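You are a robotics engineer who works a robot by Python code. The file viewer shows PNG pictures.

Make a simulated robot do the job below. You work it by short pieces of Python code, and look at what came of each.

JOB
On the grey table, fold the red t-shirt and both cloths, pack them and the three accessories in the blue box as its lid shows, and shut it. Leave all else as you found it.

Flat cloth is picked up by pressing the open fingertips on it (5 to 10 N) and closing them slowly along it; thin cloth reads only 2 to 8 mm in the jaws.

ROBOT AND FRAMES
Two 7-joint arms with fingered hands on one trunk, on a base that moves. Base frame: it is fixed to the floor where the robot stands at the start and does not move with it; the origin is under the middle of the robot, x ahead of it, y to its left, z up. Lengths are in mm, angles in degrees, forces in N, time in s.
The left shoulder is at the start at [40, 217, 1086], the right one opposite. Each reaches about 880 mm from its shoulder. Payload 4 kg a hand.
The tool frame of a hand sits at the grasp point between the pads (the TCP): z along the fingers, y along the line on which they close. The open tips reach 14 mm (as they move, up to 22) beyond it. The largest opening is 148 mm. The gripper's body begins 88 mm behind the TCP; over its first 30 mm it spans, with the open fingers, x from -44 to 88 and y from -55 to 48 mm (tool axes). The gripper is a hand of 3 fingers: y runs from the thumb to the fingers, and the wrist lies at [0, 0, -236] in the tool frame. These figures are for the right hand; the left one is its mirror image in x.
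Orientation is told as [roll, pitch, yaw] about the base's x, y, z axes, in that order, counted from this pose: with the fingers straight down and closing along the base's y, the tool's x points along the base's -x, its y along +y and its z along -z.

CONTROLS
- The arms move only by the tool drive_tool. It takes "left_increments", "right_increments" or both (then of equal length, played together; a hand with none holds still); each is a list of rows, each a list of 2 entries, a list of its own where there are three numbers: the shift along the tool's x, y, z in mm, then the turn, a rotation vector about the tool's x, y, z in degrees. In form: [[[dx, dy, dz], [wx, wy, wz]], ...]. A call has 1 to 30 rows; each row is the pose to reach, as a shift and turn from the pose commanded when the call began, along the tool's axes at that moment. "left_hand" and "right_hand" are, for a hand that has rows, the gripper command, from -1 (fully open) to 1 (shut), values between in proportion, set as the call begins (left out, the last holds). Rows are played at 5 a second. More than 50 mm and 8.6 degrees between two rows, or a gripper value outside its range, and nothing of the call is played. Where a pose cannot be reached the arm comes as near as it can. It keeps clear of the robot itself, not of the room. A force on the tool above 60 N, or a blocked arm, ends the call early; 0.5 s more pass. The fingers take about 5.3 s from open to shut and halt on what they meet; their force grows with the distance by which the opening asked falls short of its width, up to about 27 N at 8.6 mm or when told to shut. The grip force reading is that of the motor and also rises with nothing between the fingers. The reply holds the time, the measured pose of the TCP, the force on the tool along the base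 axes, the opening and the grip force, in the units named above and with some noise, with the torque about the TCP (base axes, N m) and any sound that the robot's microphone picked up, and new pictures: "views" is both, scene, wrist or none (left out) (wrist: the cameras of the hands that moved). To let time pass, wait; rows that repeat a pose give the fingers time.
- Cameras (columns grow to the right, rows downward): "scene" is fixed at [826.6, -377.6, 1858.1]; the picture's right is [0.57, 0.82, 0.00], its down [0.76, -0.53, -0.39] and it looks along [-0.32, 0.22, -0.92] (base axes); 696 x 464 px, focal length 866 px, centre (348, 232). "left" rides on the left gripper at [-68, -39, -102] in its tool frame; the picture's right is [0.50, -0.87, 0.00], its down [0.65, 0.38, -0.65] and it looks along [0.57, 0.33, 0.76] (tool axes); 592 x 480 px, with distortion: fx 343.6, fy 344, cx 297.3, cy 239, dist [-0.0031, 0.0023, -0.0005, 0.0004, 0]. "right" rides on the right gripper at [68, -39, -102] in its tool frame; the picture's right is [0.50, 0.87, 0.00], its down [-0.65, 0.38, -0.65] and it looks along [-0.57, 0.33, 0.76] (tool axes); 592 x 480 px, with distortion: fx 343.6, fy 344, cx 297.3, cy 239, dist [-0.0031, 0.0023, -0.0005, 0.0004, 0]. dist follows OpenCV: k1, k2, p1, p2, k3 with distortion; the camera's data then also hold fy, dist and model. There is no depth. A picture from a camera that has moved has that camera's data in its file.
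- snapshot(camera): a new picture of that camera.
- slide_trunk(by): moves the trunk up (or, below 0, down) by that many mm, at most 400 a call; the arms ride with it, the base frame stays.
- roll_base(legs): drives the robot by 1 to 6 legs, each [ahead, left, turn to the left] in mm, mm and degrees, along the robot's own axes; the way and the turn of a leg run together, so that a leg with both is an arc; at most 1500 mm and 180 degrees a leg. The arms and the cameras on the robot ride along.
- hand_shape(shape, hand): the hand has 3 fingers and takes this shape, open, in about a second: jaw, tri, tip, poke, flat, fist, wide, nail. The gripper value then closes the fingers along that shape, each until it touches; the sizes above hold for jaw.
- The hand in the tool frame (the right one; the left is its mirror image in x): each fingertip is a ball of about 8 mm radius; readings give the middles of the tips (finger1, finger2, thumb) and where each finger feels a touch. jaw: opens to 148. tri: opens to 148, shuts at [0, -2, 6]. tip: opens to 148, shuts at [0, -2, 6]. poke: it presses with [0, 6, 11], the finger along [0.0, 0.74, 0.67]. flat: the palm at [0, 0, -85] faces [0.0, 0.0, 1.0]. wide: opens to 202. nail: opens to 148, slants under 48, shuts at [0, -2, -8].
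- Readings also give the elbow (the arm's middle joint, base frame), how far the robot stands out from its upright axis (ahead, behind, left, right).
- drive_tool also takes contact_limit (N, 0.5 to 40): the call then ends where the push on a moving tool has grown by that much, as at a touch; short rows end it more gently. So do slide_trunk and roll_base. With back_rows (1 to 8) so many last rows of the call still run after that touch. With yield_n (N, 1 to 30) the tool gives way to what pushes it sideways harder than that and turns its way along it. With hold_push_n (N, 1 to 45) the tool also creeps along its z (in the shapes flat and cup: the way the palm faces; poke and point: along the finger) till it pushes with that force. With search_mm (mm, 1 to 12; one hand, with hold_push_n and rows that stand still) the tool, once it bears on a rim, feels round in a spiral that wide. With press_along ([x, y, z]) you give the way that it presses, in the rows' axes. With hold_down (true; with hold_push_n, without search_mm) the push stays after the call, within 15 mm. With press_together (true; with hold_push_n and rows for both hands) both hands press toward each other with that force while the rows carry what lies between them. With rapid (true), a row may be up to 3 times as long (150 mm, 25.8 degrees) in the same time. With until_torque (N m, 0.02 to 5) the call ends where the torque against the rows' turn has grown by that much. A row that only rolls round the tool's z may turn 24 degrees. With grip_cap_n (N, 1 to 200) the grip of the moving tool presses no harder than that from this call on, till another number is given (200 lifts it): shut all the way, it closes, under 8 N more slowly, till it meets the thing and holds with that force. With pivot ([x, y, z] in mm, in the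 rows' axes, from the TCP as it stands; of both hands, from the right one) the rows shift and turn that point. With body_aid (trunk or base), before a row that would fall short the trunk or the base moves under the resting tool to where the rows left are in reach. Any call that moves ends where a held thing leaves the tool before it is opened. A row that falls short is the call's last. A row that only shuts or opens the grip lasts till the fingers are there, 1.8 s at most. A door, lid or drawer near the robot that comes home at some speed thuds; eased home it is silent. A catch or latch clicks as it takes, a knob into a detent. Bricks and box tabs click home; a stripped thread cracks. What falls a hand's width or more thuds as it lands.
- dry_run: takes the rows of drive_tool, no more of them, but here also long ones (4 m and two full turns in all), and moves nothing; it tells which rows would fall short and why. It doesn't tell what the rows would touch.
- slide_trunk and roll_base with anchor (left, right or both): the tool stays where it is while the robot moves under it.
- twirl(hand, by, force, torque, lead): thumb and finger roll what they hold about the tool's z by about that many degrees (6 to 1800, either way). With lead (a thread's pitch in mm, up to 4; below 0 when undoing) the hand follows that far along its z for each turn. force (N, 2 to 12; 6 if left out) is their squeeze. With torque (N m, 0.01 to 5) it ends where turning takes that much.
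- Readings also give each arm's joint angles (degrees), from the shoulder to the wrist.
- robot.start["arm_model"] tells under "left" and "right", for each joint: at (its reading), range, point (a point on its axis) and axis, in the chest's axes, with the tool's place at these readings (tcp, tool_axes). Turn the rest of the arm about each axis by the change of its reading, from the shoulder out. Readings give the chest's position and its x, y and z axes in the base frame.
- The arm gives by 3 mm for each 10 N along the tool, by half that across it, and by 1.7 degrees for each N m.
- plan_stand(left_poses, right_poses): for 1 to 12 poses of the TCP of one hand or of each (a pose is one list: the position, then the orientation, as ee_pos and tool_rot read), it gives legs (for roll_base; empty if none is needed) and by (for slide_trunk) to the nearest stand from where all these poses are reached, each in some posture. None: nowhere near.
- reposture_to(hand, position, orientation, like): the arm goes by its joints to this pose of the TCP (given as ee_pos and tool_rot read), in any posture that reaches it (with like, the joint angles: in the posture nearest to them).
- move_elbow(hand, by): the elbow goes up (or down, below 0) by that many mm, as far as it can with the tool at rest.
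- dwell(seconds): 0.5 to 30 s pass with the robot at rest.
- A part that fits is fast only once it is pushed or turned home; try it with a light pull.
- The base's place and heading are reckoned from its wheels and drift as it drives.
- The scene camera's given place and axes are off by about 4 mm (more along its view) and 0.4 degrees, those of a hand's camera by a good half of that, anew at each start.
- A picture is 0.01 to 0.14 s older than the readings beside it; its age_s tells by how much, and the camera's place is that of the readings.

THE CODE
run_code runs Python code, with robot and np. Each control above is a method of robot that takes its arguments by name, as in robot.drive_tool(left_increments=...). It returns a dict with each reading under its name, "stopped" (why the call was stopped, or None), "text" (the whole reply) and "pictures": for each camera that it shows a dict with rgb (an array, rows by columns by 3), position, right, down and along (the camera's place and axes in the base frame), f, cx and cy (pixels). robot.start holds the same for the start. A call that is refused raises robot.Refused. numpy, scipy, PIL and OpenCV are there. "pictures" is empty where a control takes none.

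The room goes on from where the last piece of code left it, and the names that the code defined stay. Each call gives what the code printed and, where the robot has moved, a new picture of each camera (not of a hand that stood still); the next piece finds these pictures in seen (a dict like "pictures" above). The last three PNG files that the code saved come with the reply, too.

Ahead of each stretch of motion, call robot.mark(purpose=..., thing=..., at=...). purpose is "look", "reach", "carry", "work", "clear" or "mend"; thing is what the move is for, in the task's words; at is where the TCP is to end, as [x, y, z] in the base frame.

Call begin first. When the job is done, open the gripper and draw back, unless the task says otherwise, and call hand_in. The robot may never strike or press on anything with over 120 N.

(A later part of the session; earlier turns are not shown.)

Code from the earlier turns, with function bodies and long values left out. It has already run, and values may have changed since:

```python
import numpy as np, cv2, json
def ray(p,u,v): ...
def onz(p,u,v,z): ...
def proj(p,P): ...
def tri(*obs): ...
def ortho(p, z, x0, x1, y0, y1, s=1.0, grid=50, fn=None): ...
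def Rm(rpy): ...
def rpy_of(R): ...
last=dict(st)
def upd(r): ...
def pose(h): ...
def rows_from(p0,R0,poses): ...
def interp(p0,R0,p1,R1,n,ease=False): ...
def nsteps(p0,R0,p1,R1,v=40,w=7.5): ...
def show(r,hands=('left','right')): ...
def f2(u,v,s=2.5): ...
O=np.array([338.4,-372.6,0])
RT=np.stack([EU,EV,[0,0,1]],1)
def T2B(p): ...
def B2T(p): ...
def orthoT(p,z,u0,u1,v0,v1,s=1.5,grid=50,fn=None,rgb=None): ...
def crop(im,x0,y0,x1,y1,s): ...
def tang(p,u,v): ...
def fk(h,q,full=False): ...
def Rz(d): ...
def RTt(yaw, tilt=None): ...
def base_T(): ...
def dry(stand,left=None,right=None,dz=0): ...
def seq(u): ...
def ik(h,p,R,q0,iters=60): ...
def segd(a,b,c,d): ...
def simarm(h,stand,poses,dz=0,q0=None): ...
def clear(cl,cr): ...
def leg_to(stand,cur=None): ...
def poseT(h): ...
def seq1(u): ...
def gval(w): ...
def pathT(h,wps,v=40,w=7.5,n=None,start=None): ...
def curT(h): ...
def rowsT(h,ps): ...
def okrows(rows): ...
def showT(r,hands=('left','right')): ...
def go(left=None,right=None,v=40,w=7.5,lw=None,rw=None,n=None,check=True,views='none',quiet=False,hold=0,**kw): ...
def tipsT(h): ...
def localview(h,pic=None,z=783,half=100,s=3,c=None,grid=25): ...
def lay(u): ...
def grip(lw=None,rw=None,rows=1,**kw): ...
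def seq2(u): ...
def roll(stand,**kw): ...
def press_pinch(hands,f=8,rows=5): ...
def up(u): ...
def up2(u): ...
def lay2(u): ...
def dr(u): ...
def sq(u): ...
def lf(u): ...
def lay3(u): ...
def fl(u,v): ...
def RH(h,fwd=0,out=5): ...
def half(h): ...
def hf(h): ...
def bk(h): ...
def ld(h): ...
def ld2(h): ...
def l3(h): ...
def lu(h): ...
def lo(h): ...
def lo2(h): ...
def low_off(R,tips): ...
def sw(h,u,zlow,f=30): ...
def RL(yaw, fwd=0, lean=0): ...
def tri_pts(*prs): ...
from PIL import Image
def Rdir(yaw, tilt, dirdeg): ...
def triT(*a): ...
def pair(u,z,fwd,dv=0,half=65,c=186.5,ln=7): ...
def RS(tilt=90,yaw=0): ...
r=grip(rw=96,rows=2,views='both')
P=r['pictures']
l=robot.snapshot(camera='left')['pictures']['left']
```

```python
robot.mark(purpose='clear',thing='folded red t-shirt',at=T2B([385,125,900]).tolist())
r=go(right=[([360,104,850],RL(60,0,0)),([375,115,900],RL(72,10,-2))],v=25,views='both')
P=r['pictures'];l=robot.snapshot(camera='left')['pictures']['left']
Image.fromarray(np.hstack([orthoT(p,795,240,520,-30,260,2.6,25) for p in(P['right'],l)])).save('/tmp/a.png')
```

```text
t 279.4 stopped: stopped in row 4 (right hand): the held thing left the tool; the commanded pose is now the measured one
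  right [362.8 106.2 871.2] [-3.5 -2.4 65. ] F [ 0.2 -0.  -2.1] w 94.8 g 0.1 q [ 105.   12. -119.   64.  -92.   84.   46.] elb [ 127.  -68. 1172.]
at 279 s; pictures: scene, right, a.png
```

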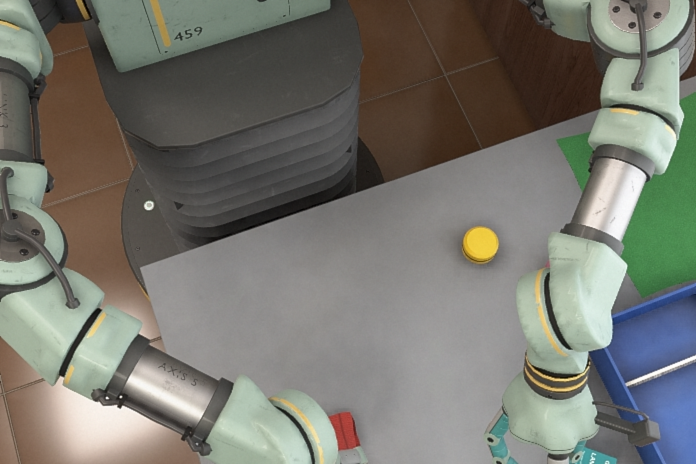

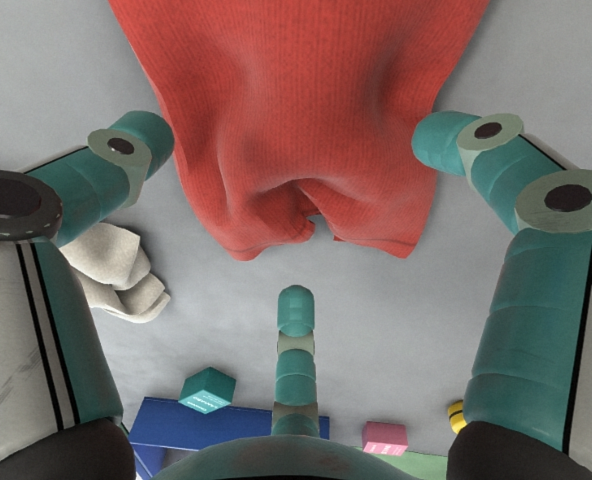

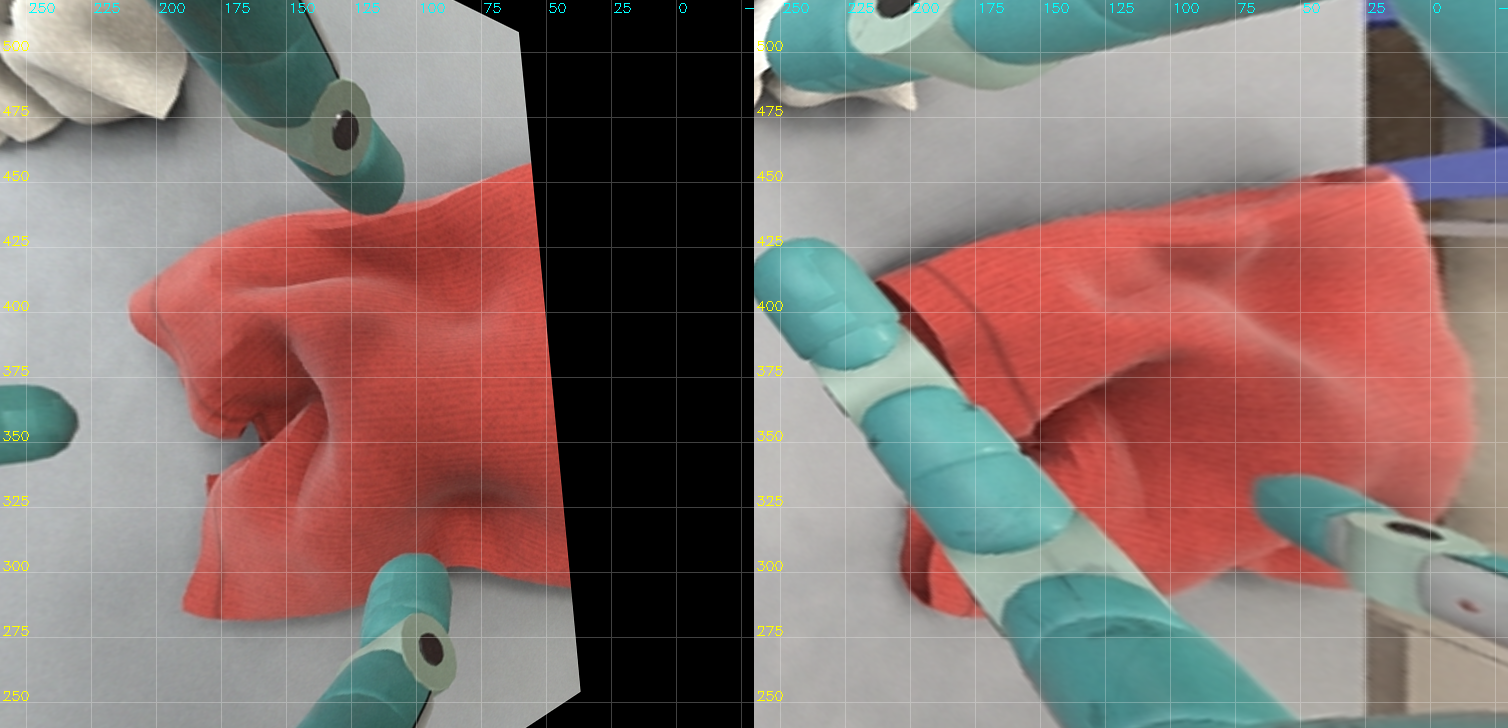

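```python
def enh(im,lo=90,hi=255):
    return np.clip((im.astype(float)-lo)/(hi-lo),0,1).__pow__(1.6).__mul__(255).astype(np.uint8)
Image.fromarray(enh(crop(l['rgb'],290,10,500,230,5))).save('/tmp/a.png')
Image.fromarray(enh(crop(P['right']['rgb'],50,205,190,335,7),40,220)).save('/tmp/b.png')
print(triT((l,378,220),(P['right'],136,236)))
```

```text
(array([477. , 197.9, 794.8]), [0.2, 0.2])
at 279 s; pictures: a.png, b.png
```

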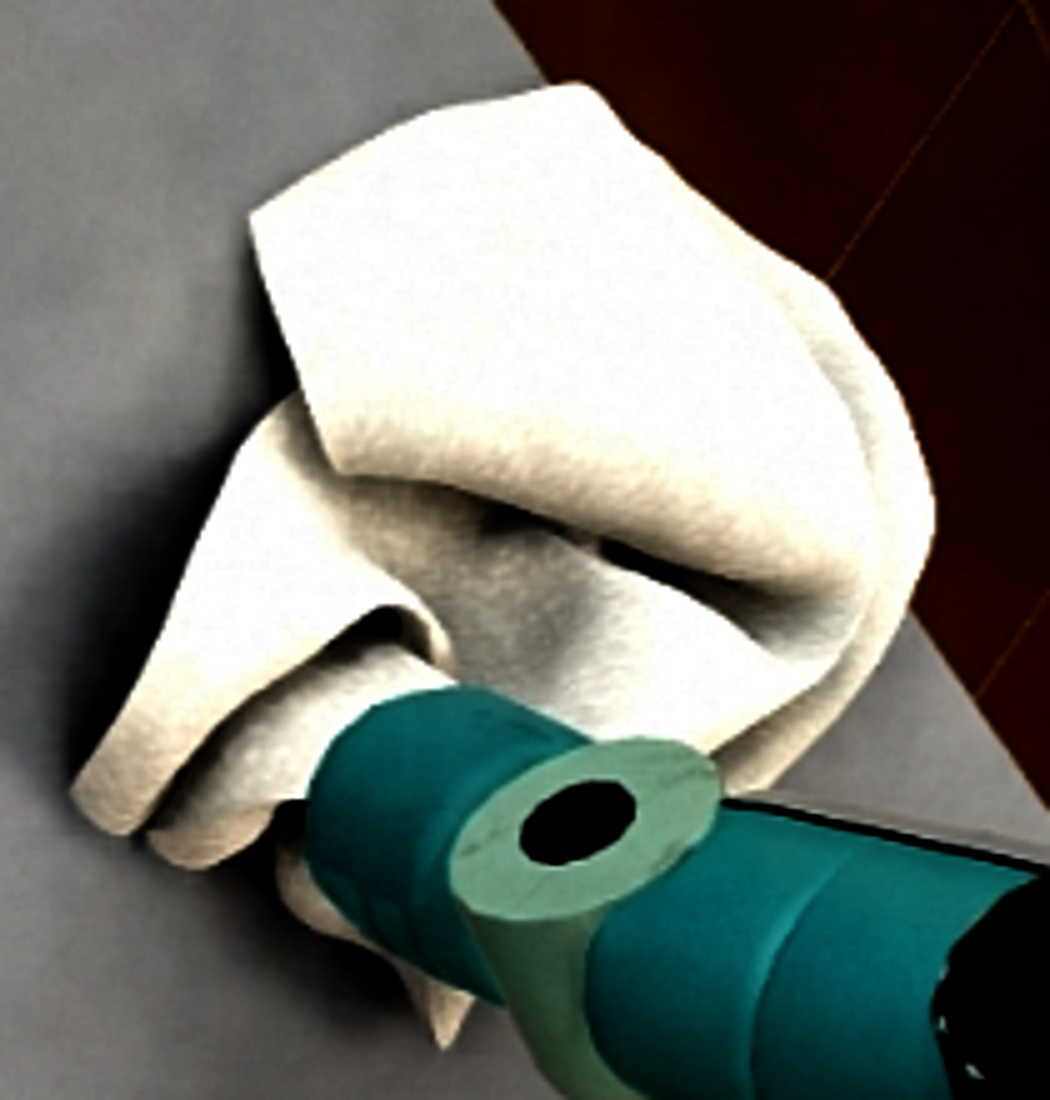

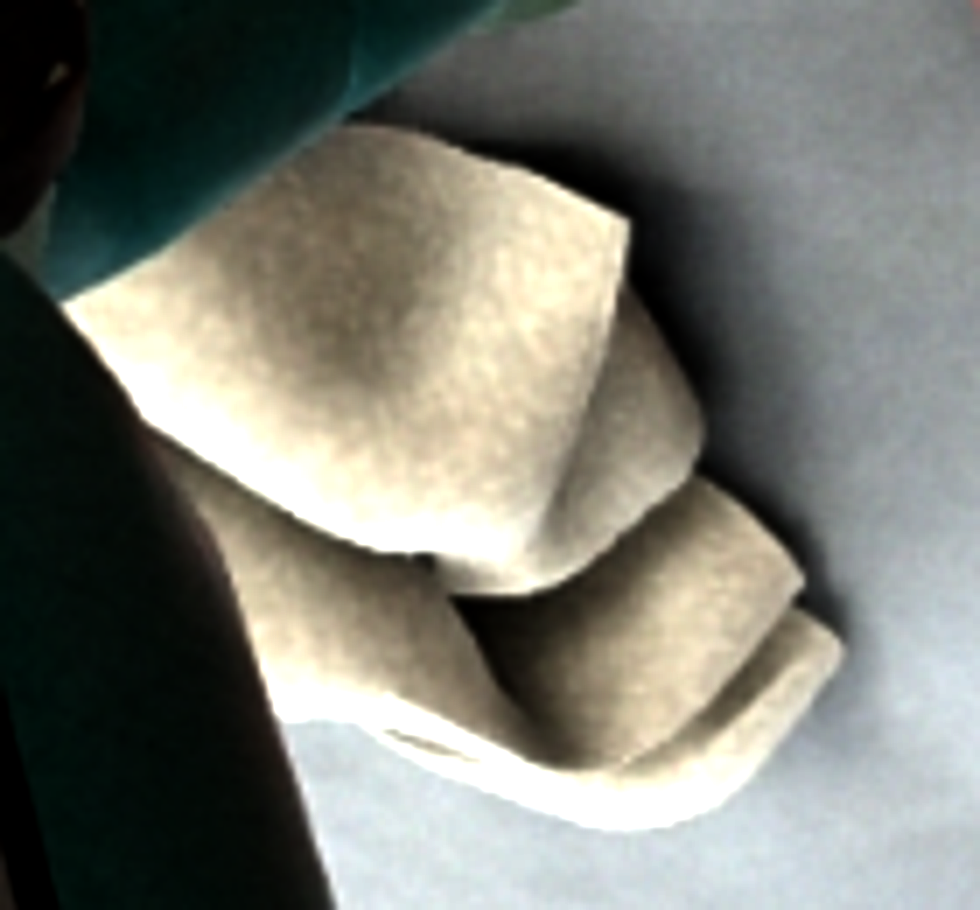

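```python
RB=Rdir(125,33,200); GB=np.array([484,203,803.])
RA=Rdir(10,44,152); GA=np.array([546,303,810.])
for yaw in(10,70,130):
  for t,d in[(44,152),(42,165),(48,150)]:
    Rx=Rdir(yaw,t,d); print(yaw,t,d,dry(None,left=[(GA-Rx[:,2]*55,Rx),(GA,Rx)],right=[(GB-RB[:,2]*55,RB),(GB,RB)])[:150])
```

```text
10 44 152 every row is in reach
10 42 165 every row is in reach
10 48 150 every row is in reach
70 44 152 every row is in reach
70 42 165 every row is in reach
70 48 150 every row is in reach
130 44 152 every row is in reach
130 42 165 every row is in reach
130 48 150 every row is in reach
at 279 s; pictures: scene
```

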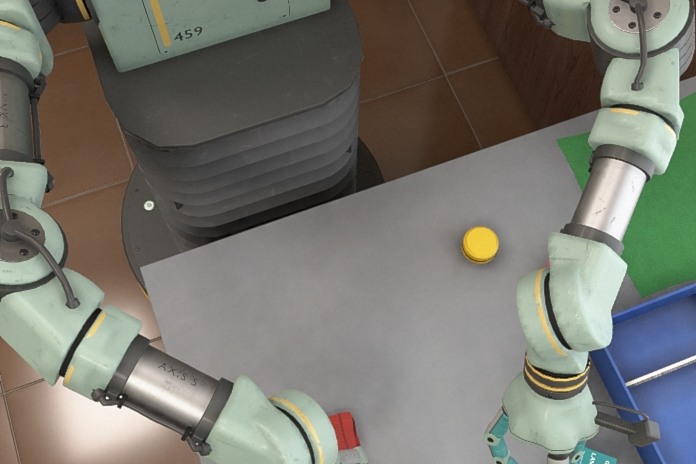

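```python
RA=Rdir(35,45,142); GA=np.array([546,305,812.])
print(dry(None,left=[(GA,RA)]))
robot.mark(purpose='reach',thing='white cloth (two corners)',at=T2B(GB).tolist())
l0=l;r0=P['right']
r=go(left=[(GA-RA[:,2]*60,RA)],right=[([415,150,890],RL(100,20,-6)),(GB-RB[:,2]*55,RB)],lw=40,rw=40,v=28,views='both')
P=r['pictures']
Image.fromarray(np.hstack([enh(P['left']['rgb'],40),enh(P['right']['rgb'],40)])).save('/tmp/a.png')
```

```text
left hand would fall short: row 1 (row 1: the arm is stretched; short by 4.0 mm and 1.0 degrees; the last pose is in reach with the trunk moved by -50.0 mm; with body_aid the robot looks for a place from which the rows are in reach)
t 282.0 stopped: None
  left [513.  332.2 854.5] [-43.5 -11.9  39.5] F [ 1.   1.2 -1.7] w 39.7 g 0.0 q [ 86.  24. -97.  51. -86.  44. -46.] elb [ 119.  533. 1067.]
  right [456.  193.1 849.4] [-32.1   7.9 122.6] F [ 0.   0.3 -2.4] w 40.0 g 0.0 q [  98.    7. -117.   63. -107.   52.   14.] elb [ 138.  -39. 1130.]
at 282 s; pictures: scene, right, left, a.png
```

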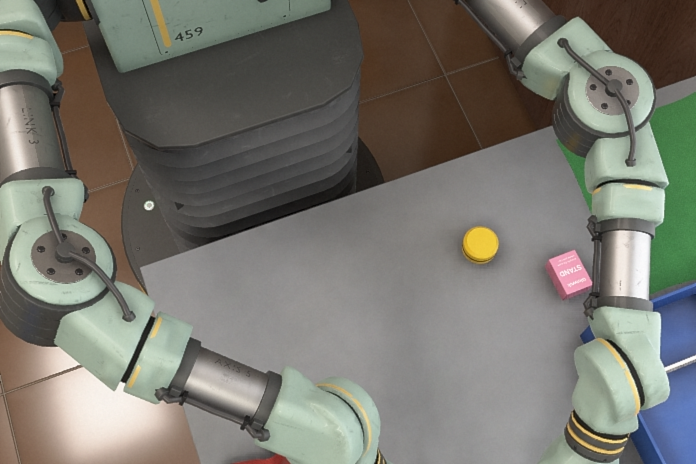

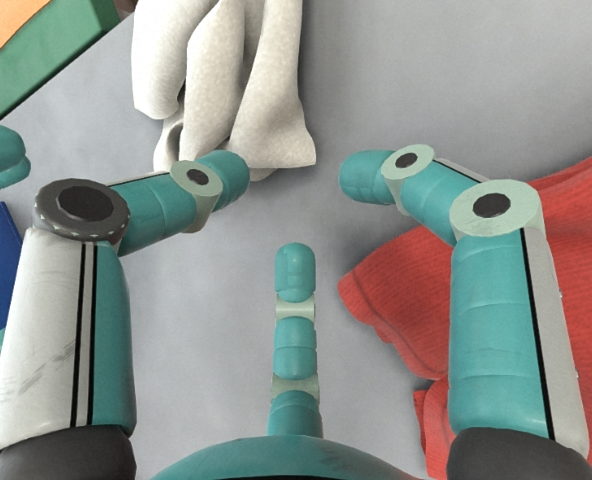

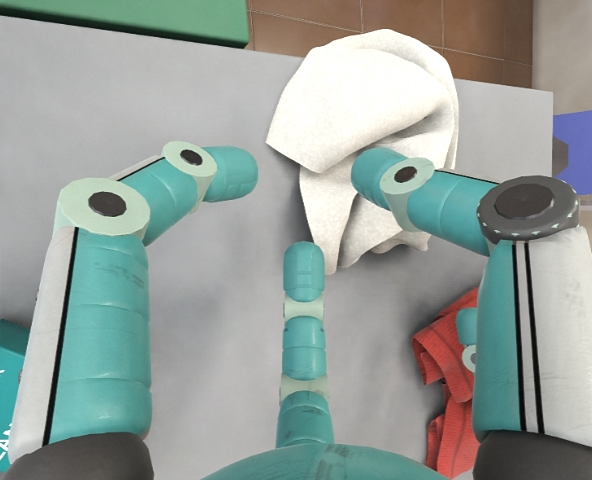

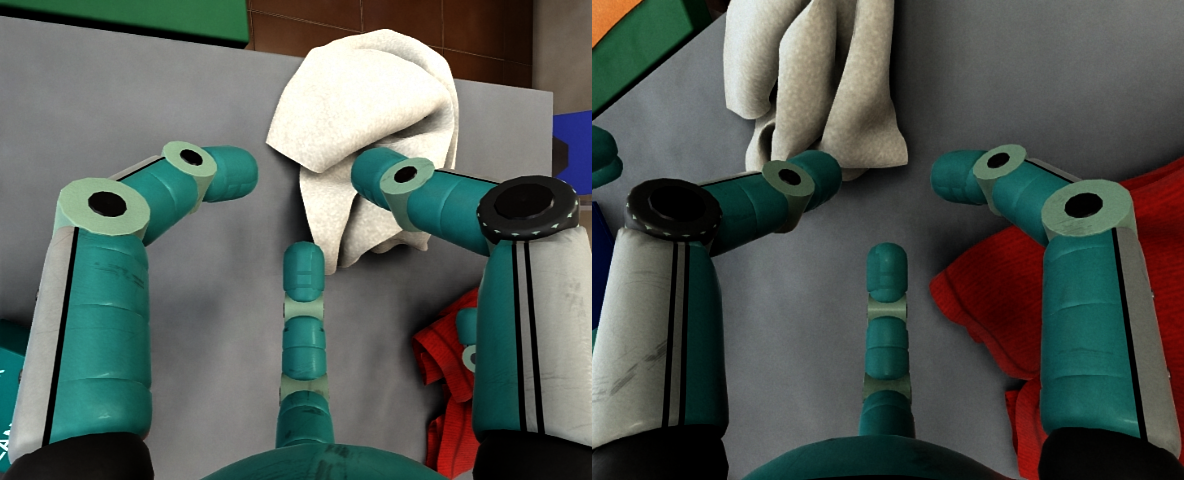

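```python
print('A',triT((l0,340,53.5),(P['left'],266,142)),triT((P['left'],266,142),(P['right'],135,108)))
print('A2',triT((l0,358,104),(P['left'],318,173)))
print('Afar',triT((l0,404,27),(P['left'],313,48)))
print('B',triT((P['left'],427,251),(P['right'],315,165)),triT((r0,140,236),(P['right'],315,165)),triT((l0,378,220),(P['right'],315,165)))
print('low',triT((l0,350,89),(P['left'],300,165)),triT((l0,314,176),(P['left'],331,274)))
Image.fromarray(np.hstack([enh(crop(P['left']['rgb'],240,10,480,290,3.2),60),enh(crop(P['right']['rgb'],100,0,340,280,3.2),40,230)])).save('/tmp/a.png')
```

```text
A (array([552.2, 312.7, 787.6]), [0.6, 0.6]) (array([551.5, 311.1, 784.7]), [1.3, 1.3])
A2 (array([533.8, 283.1, 795. ]), [0.8, 0.8])
Afar (array([605.9, 278.2, 784.8]), [2.5, 2.5])
B (array([475.5, 198.9, 798.2]), [0.5, 0.5]) (array([475.7, 201.1, 791.3]), [0.5, 0.5]) (array([476. , 199.6, 796.7]), [0.9, 0.9])
low (array([539. , 292.7, 790.5]), [0.3, 0.3]) (array([472.1, 277.5, 792.6]), [0.2, 0.2])
at 282 s; pictures: a.png
```

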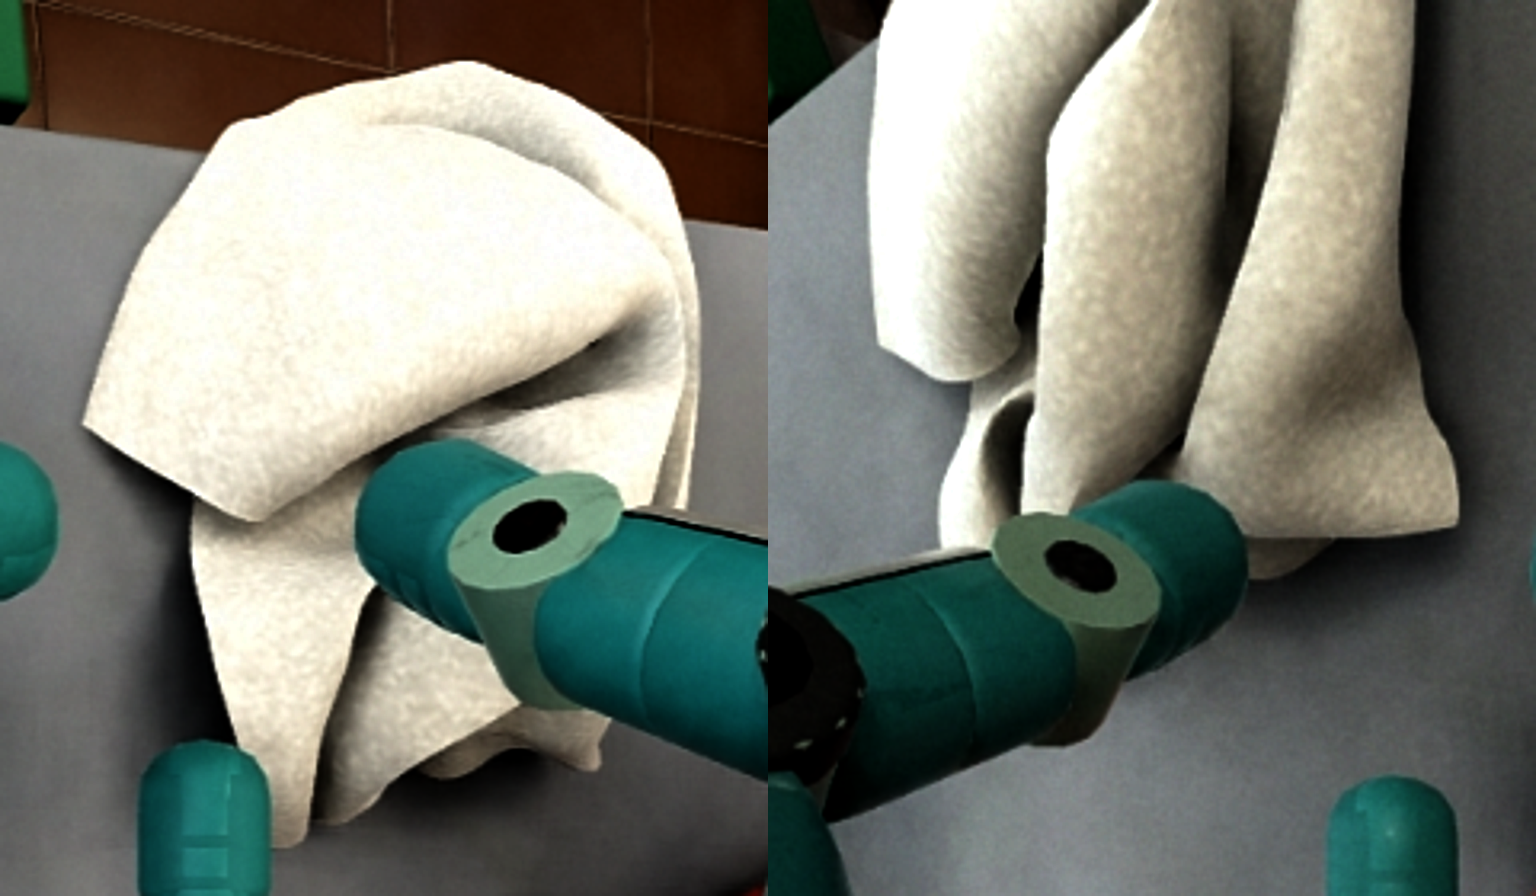

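```python
GB=np.array([483,204,802.5])
robot.mark(purpose='reach',thing='white cloth (corner)',at=T2B(GB).tolist())
r=go(right=[(GB,RB)],left=[([440,385,900],RL(50,32,20))],v=20)
print(tipsT('right'))
r=grip(rw=0,rows=2,views='both')
print(tipsT('right'))
```

```text
t 283.8 stopped: None
  left [438.7 386.2 901.1] [-36.4  -7.   46.4] F [ 0.6  0.8 -0.8] w 39.7 g 0.1 q [  99.   37. -106.   76.  -97.   51.  -20.] elb [  81.  609. 1132.]
  right [483.1 204.3 803.2] [-32.2   8.1 122.6] F [-0.3 -0.5  0.4] w 40.0 g 0.0 q [  90.    1. -115.   46. -103.   50.    4.] elb [ 139.    2. 1079.]
[array([489.5, 178.1, 794.2]), array([464.1, 219.3, 788.3]), array([505.2, 220. , 812.7])]
t 287.0 stopped: None
  right [483.7 204.3 802.2] [-32.2   8.2 122.6] F [ 0.2 -0.  -2. ] w 0.0 g 27.3 q [  90.    1. -115.   46. -103.   49.    4.] elb [ 139.    2. 1079.]
[array([486.4, 197.3, 792.8]), array([479.5, 208.1, 790.7]), array([491.5, 208.2, 799.7])]
at 287 s; pictures: scene, right, left
```

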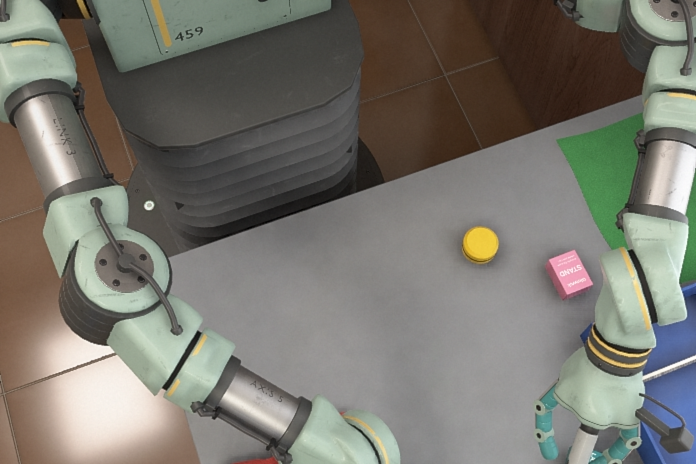

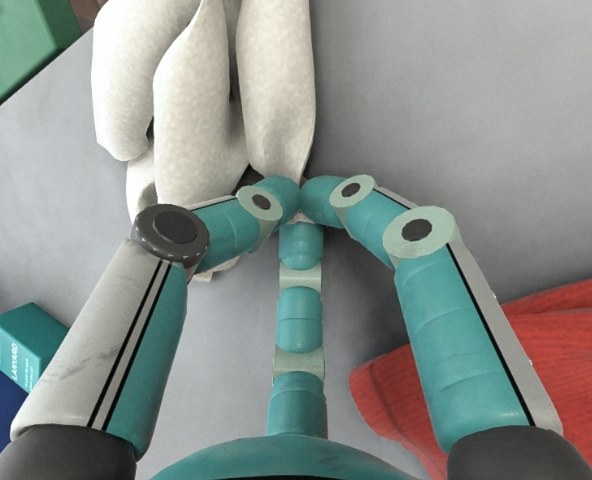

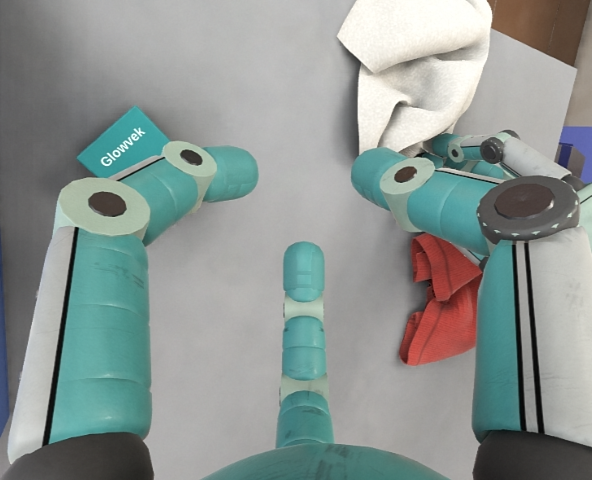

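```python
robot.mark(purpose='carry',thing='white cloth (lift by a corner)',at=T2B([200,190,1150]).tolist())
r=go(right=[([470,225,900],RL(120,34,-6)),([450,240,1020],RL(118,40,-8)),([390,235,1130],RL(115,38,-14)),([290,215,1160],RL(112,28,-20)),([200,190,1160],RL(110,20,-25))],
     left=[([370,420,925],RL(70,25,24)),([280,420,935],RL(95,14,30)),([200,400,930],RL(115,5,38))],v=38,views='both')
P=r['pictures']
```

```text
t 292.2 stopped: None
  left [199.9 401.1 930.4] [ 12.9  36.2 117.5] F [ 0.4 -1.7 -2.8] w 39.7 g 0.0 q [ 104.   62. -104.  109.  -76.   67.   42.] elb [ -35.  723. 1134.]
  right [ 199.7  190.9 1159.8] [-28.1 -14.9 118.2] F [ 0.9 -0.2 -1.9] w 0.0 g 26.9 q [133.  28. -97. 103. -84.  78.  29.] elb [  22. -167. 1318.]
at 292 s; pictures: scene, right, left
```

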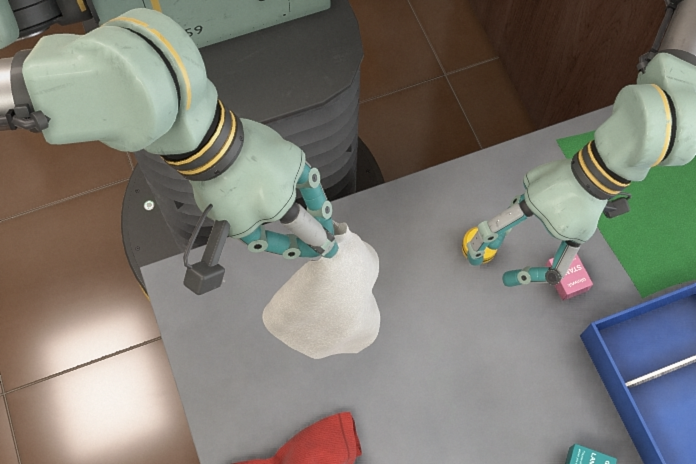

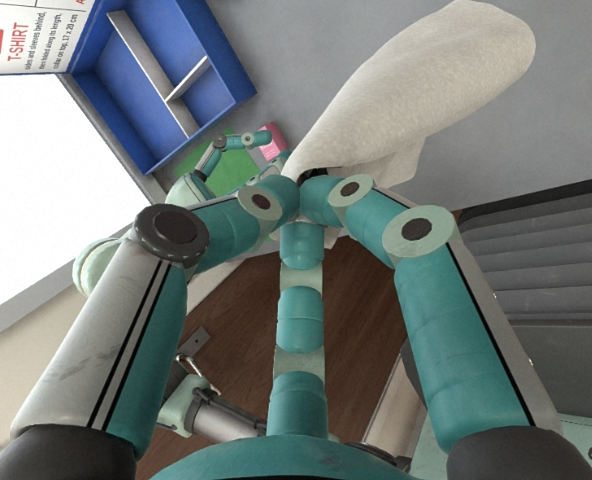

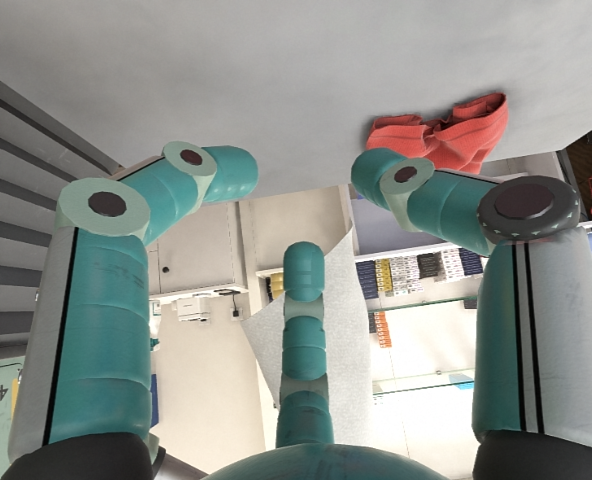

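```python
P={c:robot.snapshot(camera=c)['pictures'][c] for c in('scene','left','right')}
a=crop(P['left']['rgb'],200,200,440,480,3.4)[::-1,::-1]
b=crop(P['right']['rgb'],270,0,550,280,3.4)
Image.fromarray(np.hstack([enh(a,100),enh(b,40,230)])).save('/tmp/a.png')
Image.fromarray(enh(crop(P['scene']['rgb'],240,190,410,380,5),40,230)).save('/tmp/b.png')
for nm,px in[('side',(242,322)),('bottom',(353,228))]:
    for v in(250,200,150,100):
        p=P['left']; 
        # point on the ray at given v
        q0=B2T(p['position']); q1=B2T(onz(p,*px,q0[2]-50)); d=q1-q0; X=q0+d*(v-q0[1])/d[1]
        print(nm,X.round(),proj(P['scene'],T2B(X)[None]).round(),proj(P['right'],T2B(X)[None]).round())
```

```text
side [140. 250. 966.] [[356. 243.]] [[396. 177.]]
side [129. 200. 966.] [[310. 249.]] [[456. 171.]]
side [117. 150. 967.] [[264. 255.]] [[532. 165.]]
side [106. 100. 967.] [[217. 261.]] [[630. 156.]]
bottom [239. 250. 905.] [[387. 338.]] [[375.  57.]]
bottom [245. 200. 894.] [[348. 361.]] [[426.  16.]]
bottom [252. 150. 883.] [[309. 384.]] [[490. -35.]]
bottom [258. 100. 872.] [[270. 407.]] [[ 570. -100.]]
at 295 s; pictures: a.png, b.png
```

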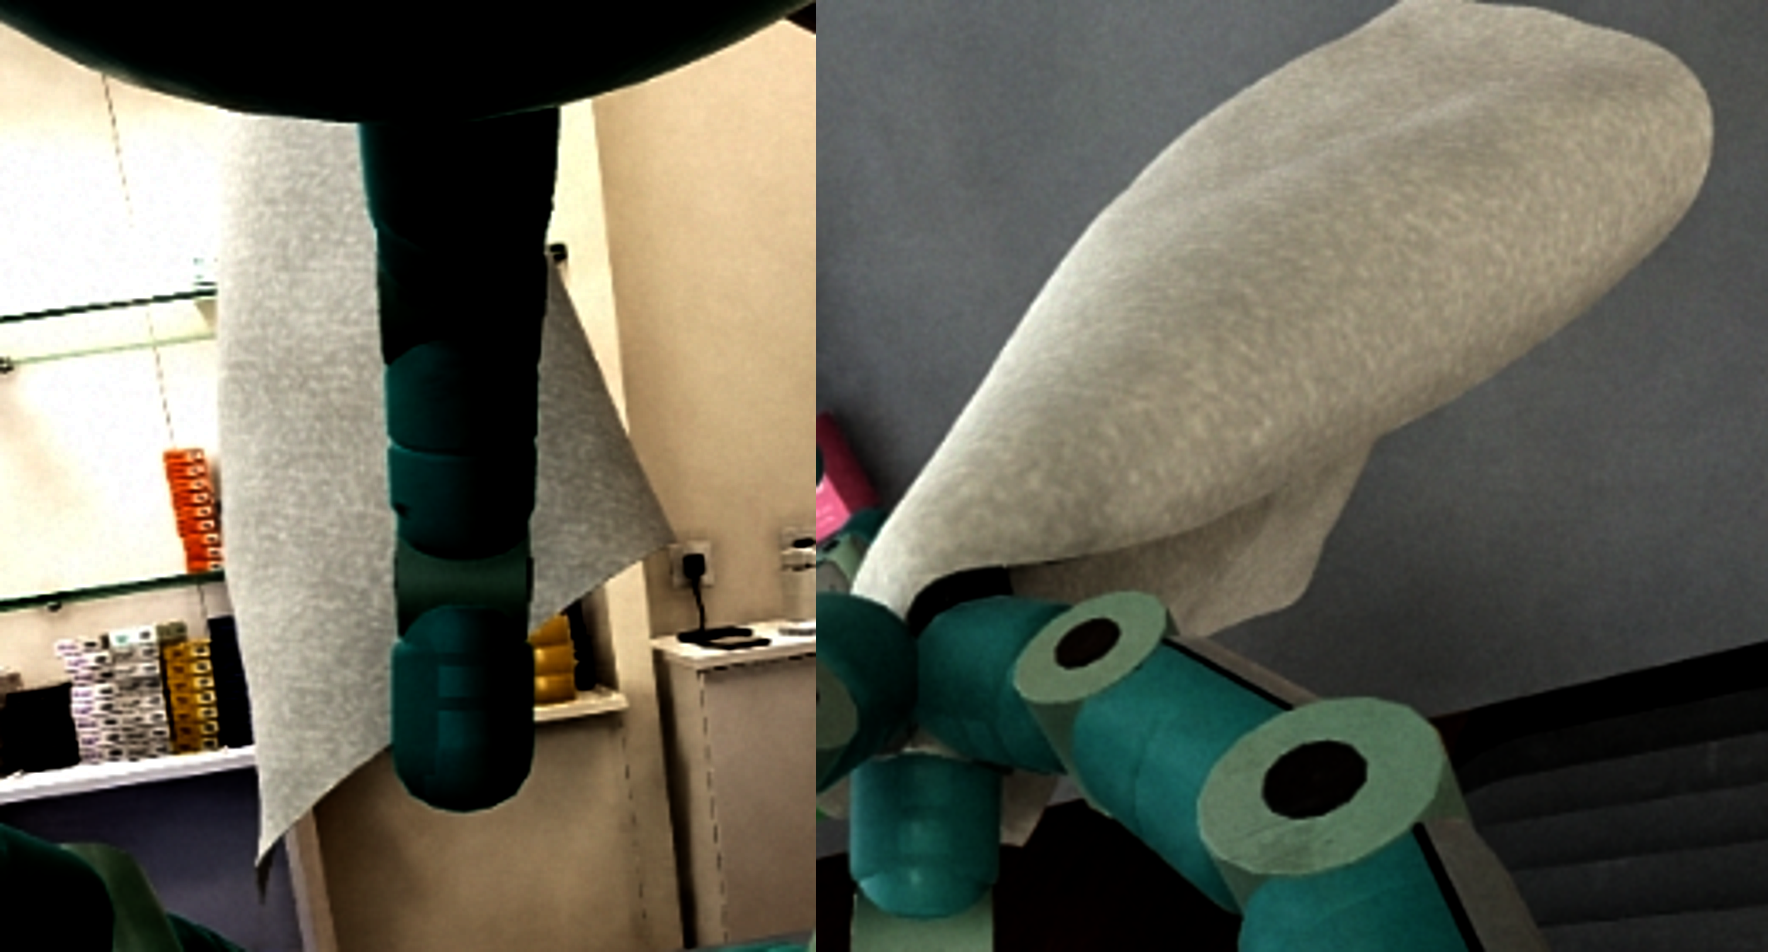

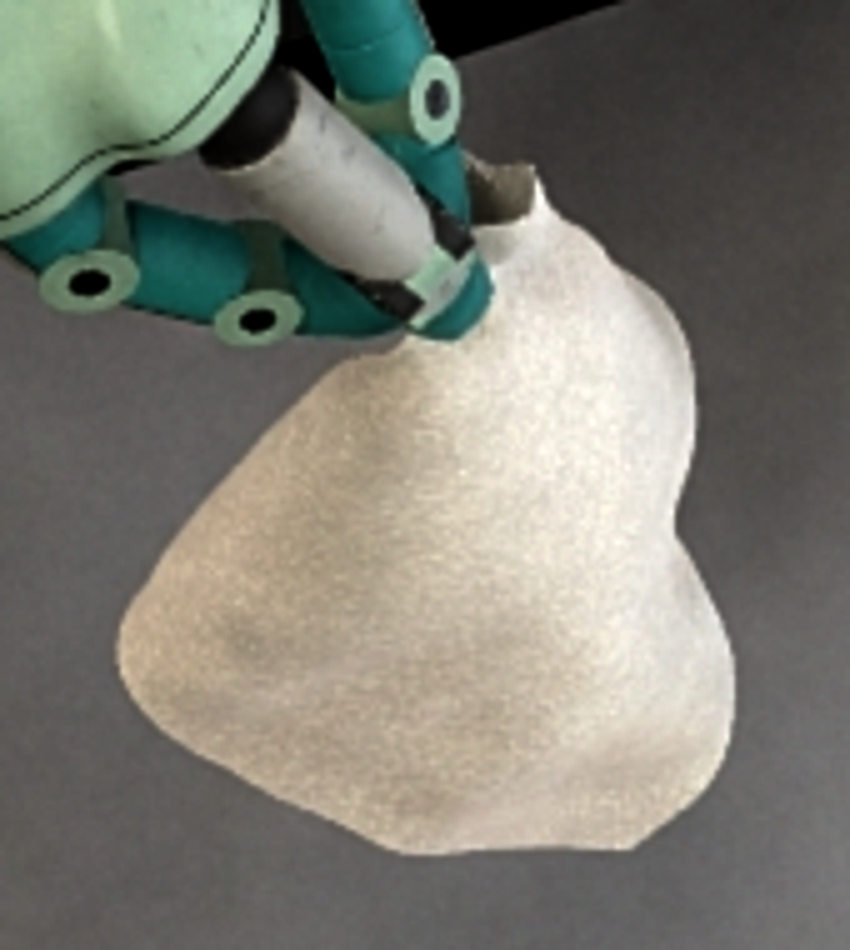

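```python
robot.mark(purpose='reach',thing='white cloth (second corner)',at=T2B([190,340,1000]).tolist())
r=go(right=[([200,170,1150],Rdir(35,25,205))],left=[([185,370,990],RL(100,8,45))],v=30,w=7,hold=3)
robot.dwell(seconds=0.5)
P={c:robot.snapshot(camera=c)['pictures'][c] for c in('scene','left','right')}
```

```text
t 298.7 stopped: None
  left [184.9 370.3 990.5] [-1.1 45.3 96.5] F [-0.1 -1.3 -2.4] w 39.7 g 0.1 q [107.  64. -99. 114. -71.  64.  31.] elb [ -45.  728. 1143.]
  right [ 199.4  170.7 1149.5] [ -4.5 -24.5  36. ] F [ 0.4  0.4 -1.8] w 0.0 g 26.8 q [ 140.   23. -105.  103.  -88.   84.  107.] elb [   2. -133. 1355.]
at 300 s; pictures: scene, right, left
```

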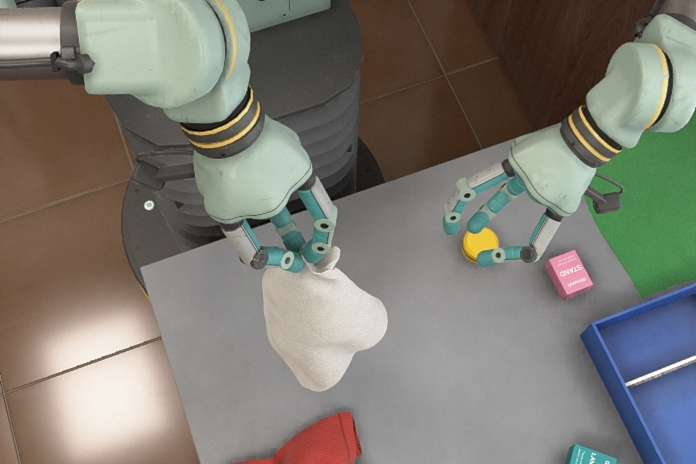

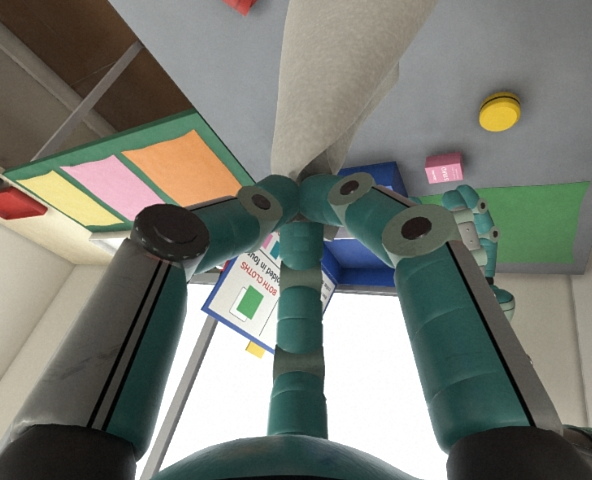

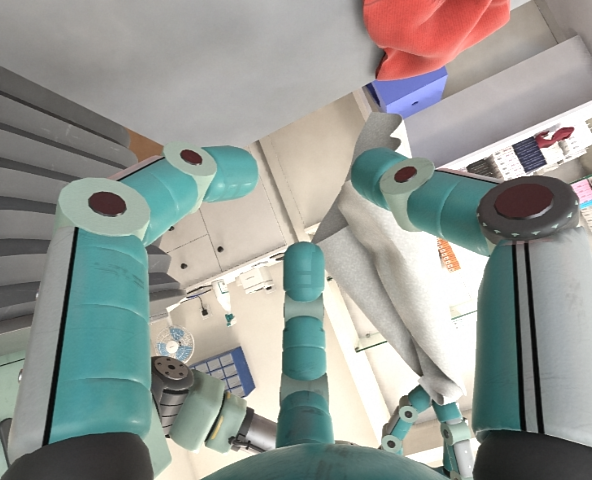

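```python
def upright(p,center,wmm=360,hmm=420,s=2.4,dirdeg=270):
    # resample on a vertical plane through center, viewed along dirdeg
    d=np.radians(dirdeg); rt=np.array([np.sin(d),-np.cos(d),0])
    xs=(np.arange(int(wmm*s))/s-wmm/2); zs=hmm/2-np.arange(int(hmm*s))/s
    Z,X=np.meshgrid(zs,xs,indexing='ij')
    Pt=np.array(center,float)+X.reshape(-1,1)*rt+Z.reshape(-1,1)*np.array([0,0,1.])
    uv=proj(p,O+Pt@RT.T).astype(np.float32)
    return cv2.remap(p['rgb'],uv[:,0].reshape(Z.shape),uv[:,1].reshape(Z.shape),cv2.INTER_CUBIC)
im=upright(P['left'],[200,190,1000])
Image.fromarray(np.hstack([im,enh(im,90)])).save('/tmp/a.png')
Image.fromarray(enh(crop(P['scene']['rgb'],240,220,410,410,5),40,230)).save('/tmp/b.png')
```

```text
at 300 s; pictures: a.png, b.png
```

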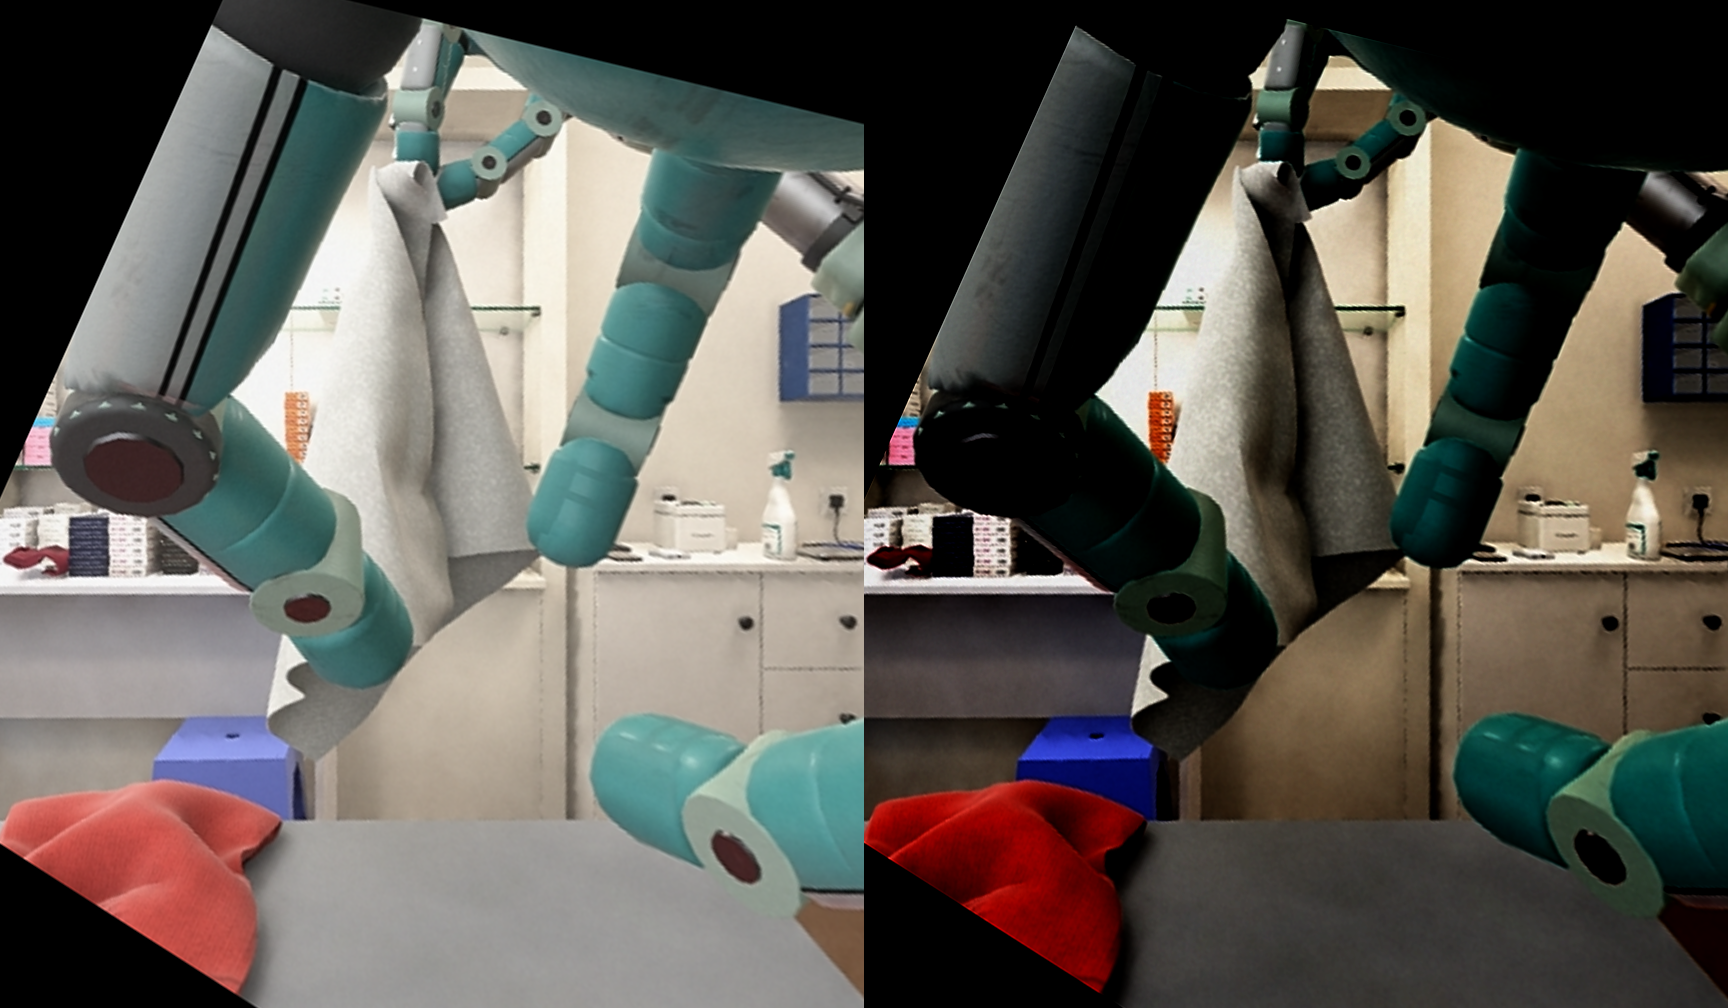

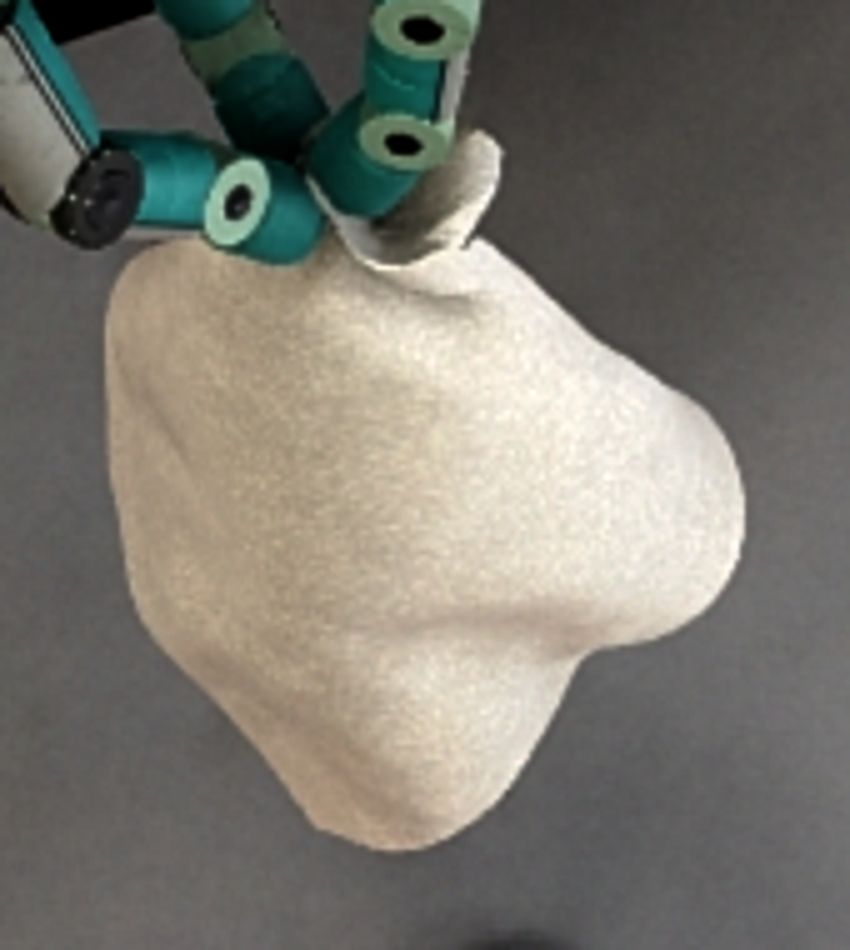

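```python
path=[([120,260,1125],Rdir(42,22,250)),([35,320,1075],Rdir(45,22,285)),([60,295,1020],Rdir(45,25,295)),([130,225,935],Rdir(45,30,305)),([200,155,855],Rdir(45,35,310)),([248,108,815],Rdir(45,38,312))]
print(dry(None,right=[(np.array(p,float),R) for p,R in path],left=[(np.array([230,470,960.]),RL(70,12,28))]*6))
robot.mark(purpose='work',thing='white cloth (spread it out)',at=T2B([248,108,815]).tolist())
r=go(right=path,left=[([215,470,985],RL(85,10,34)),([230,470,960],RL(70,12,28)),([230,440,930],RL(60,12,22))],v=32,w=7,views='both')
a=orthoT(r['pictures']['scene'],787,-30,330,20,420,2.5,25,fn='/tmp/a.png')
```

```text
every row is in reach
t 304.9 stopped: None
  left [230.1 440.3 931.1] [-21.6  12.1  55.3] F [ 0.3 -0.9 -1.2] w 39.7 g 0.1 q [ 109.   60. -106.  110.  -95.   75.   -7.] elb [ -28.  715. 1155.]
  right [247.6 108.1 815. ] [38.1 -1.6 44.2] F [ 0.2 -0.5 -0.5] w 0.0 g 27.4 q [  90.   25. -109.   66.  -71.   93.   47.] elb [ 116. -148. 1083.]
at 305 s; pictures: scene, right, left, a.png
```

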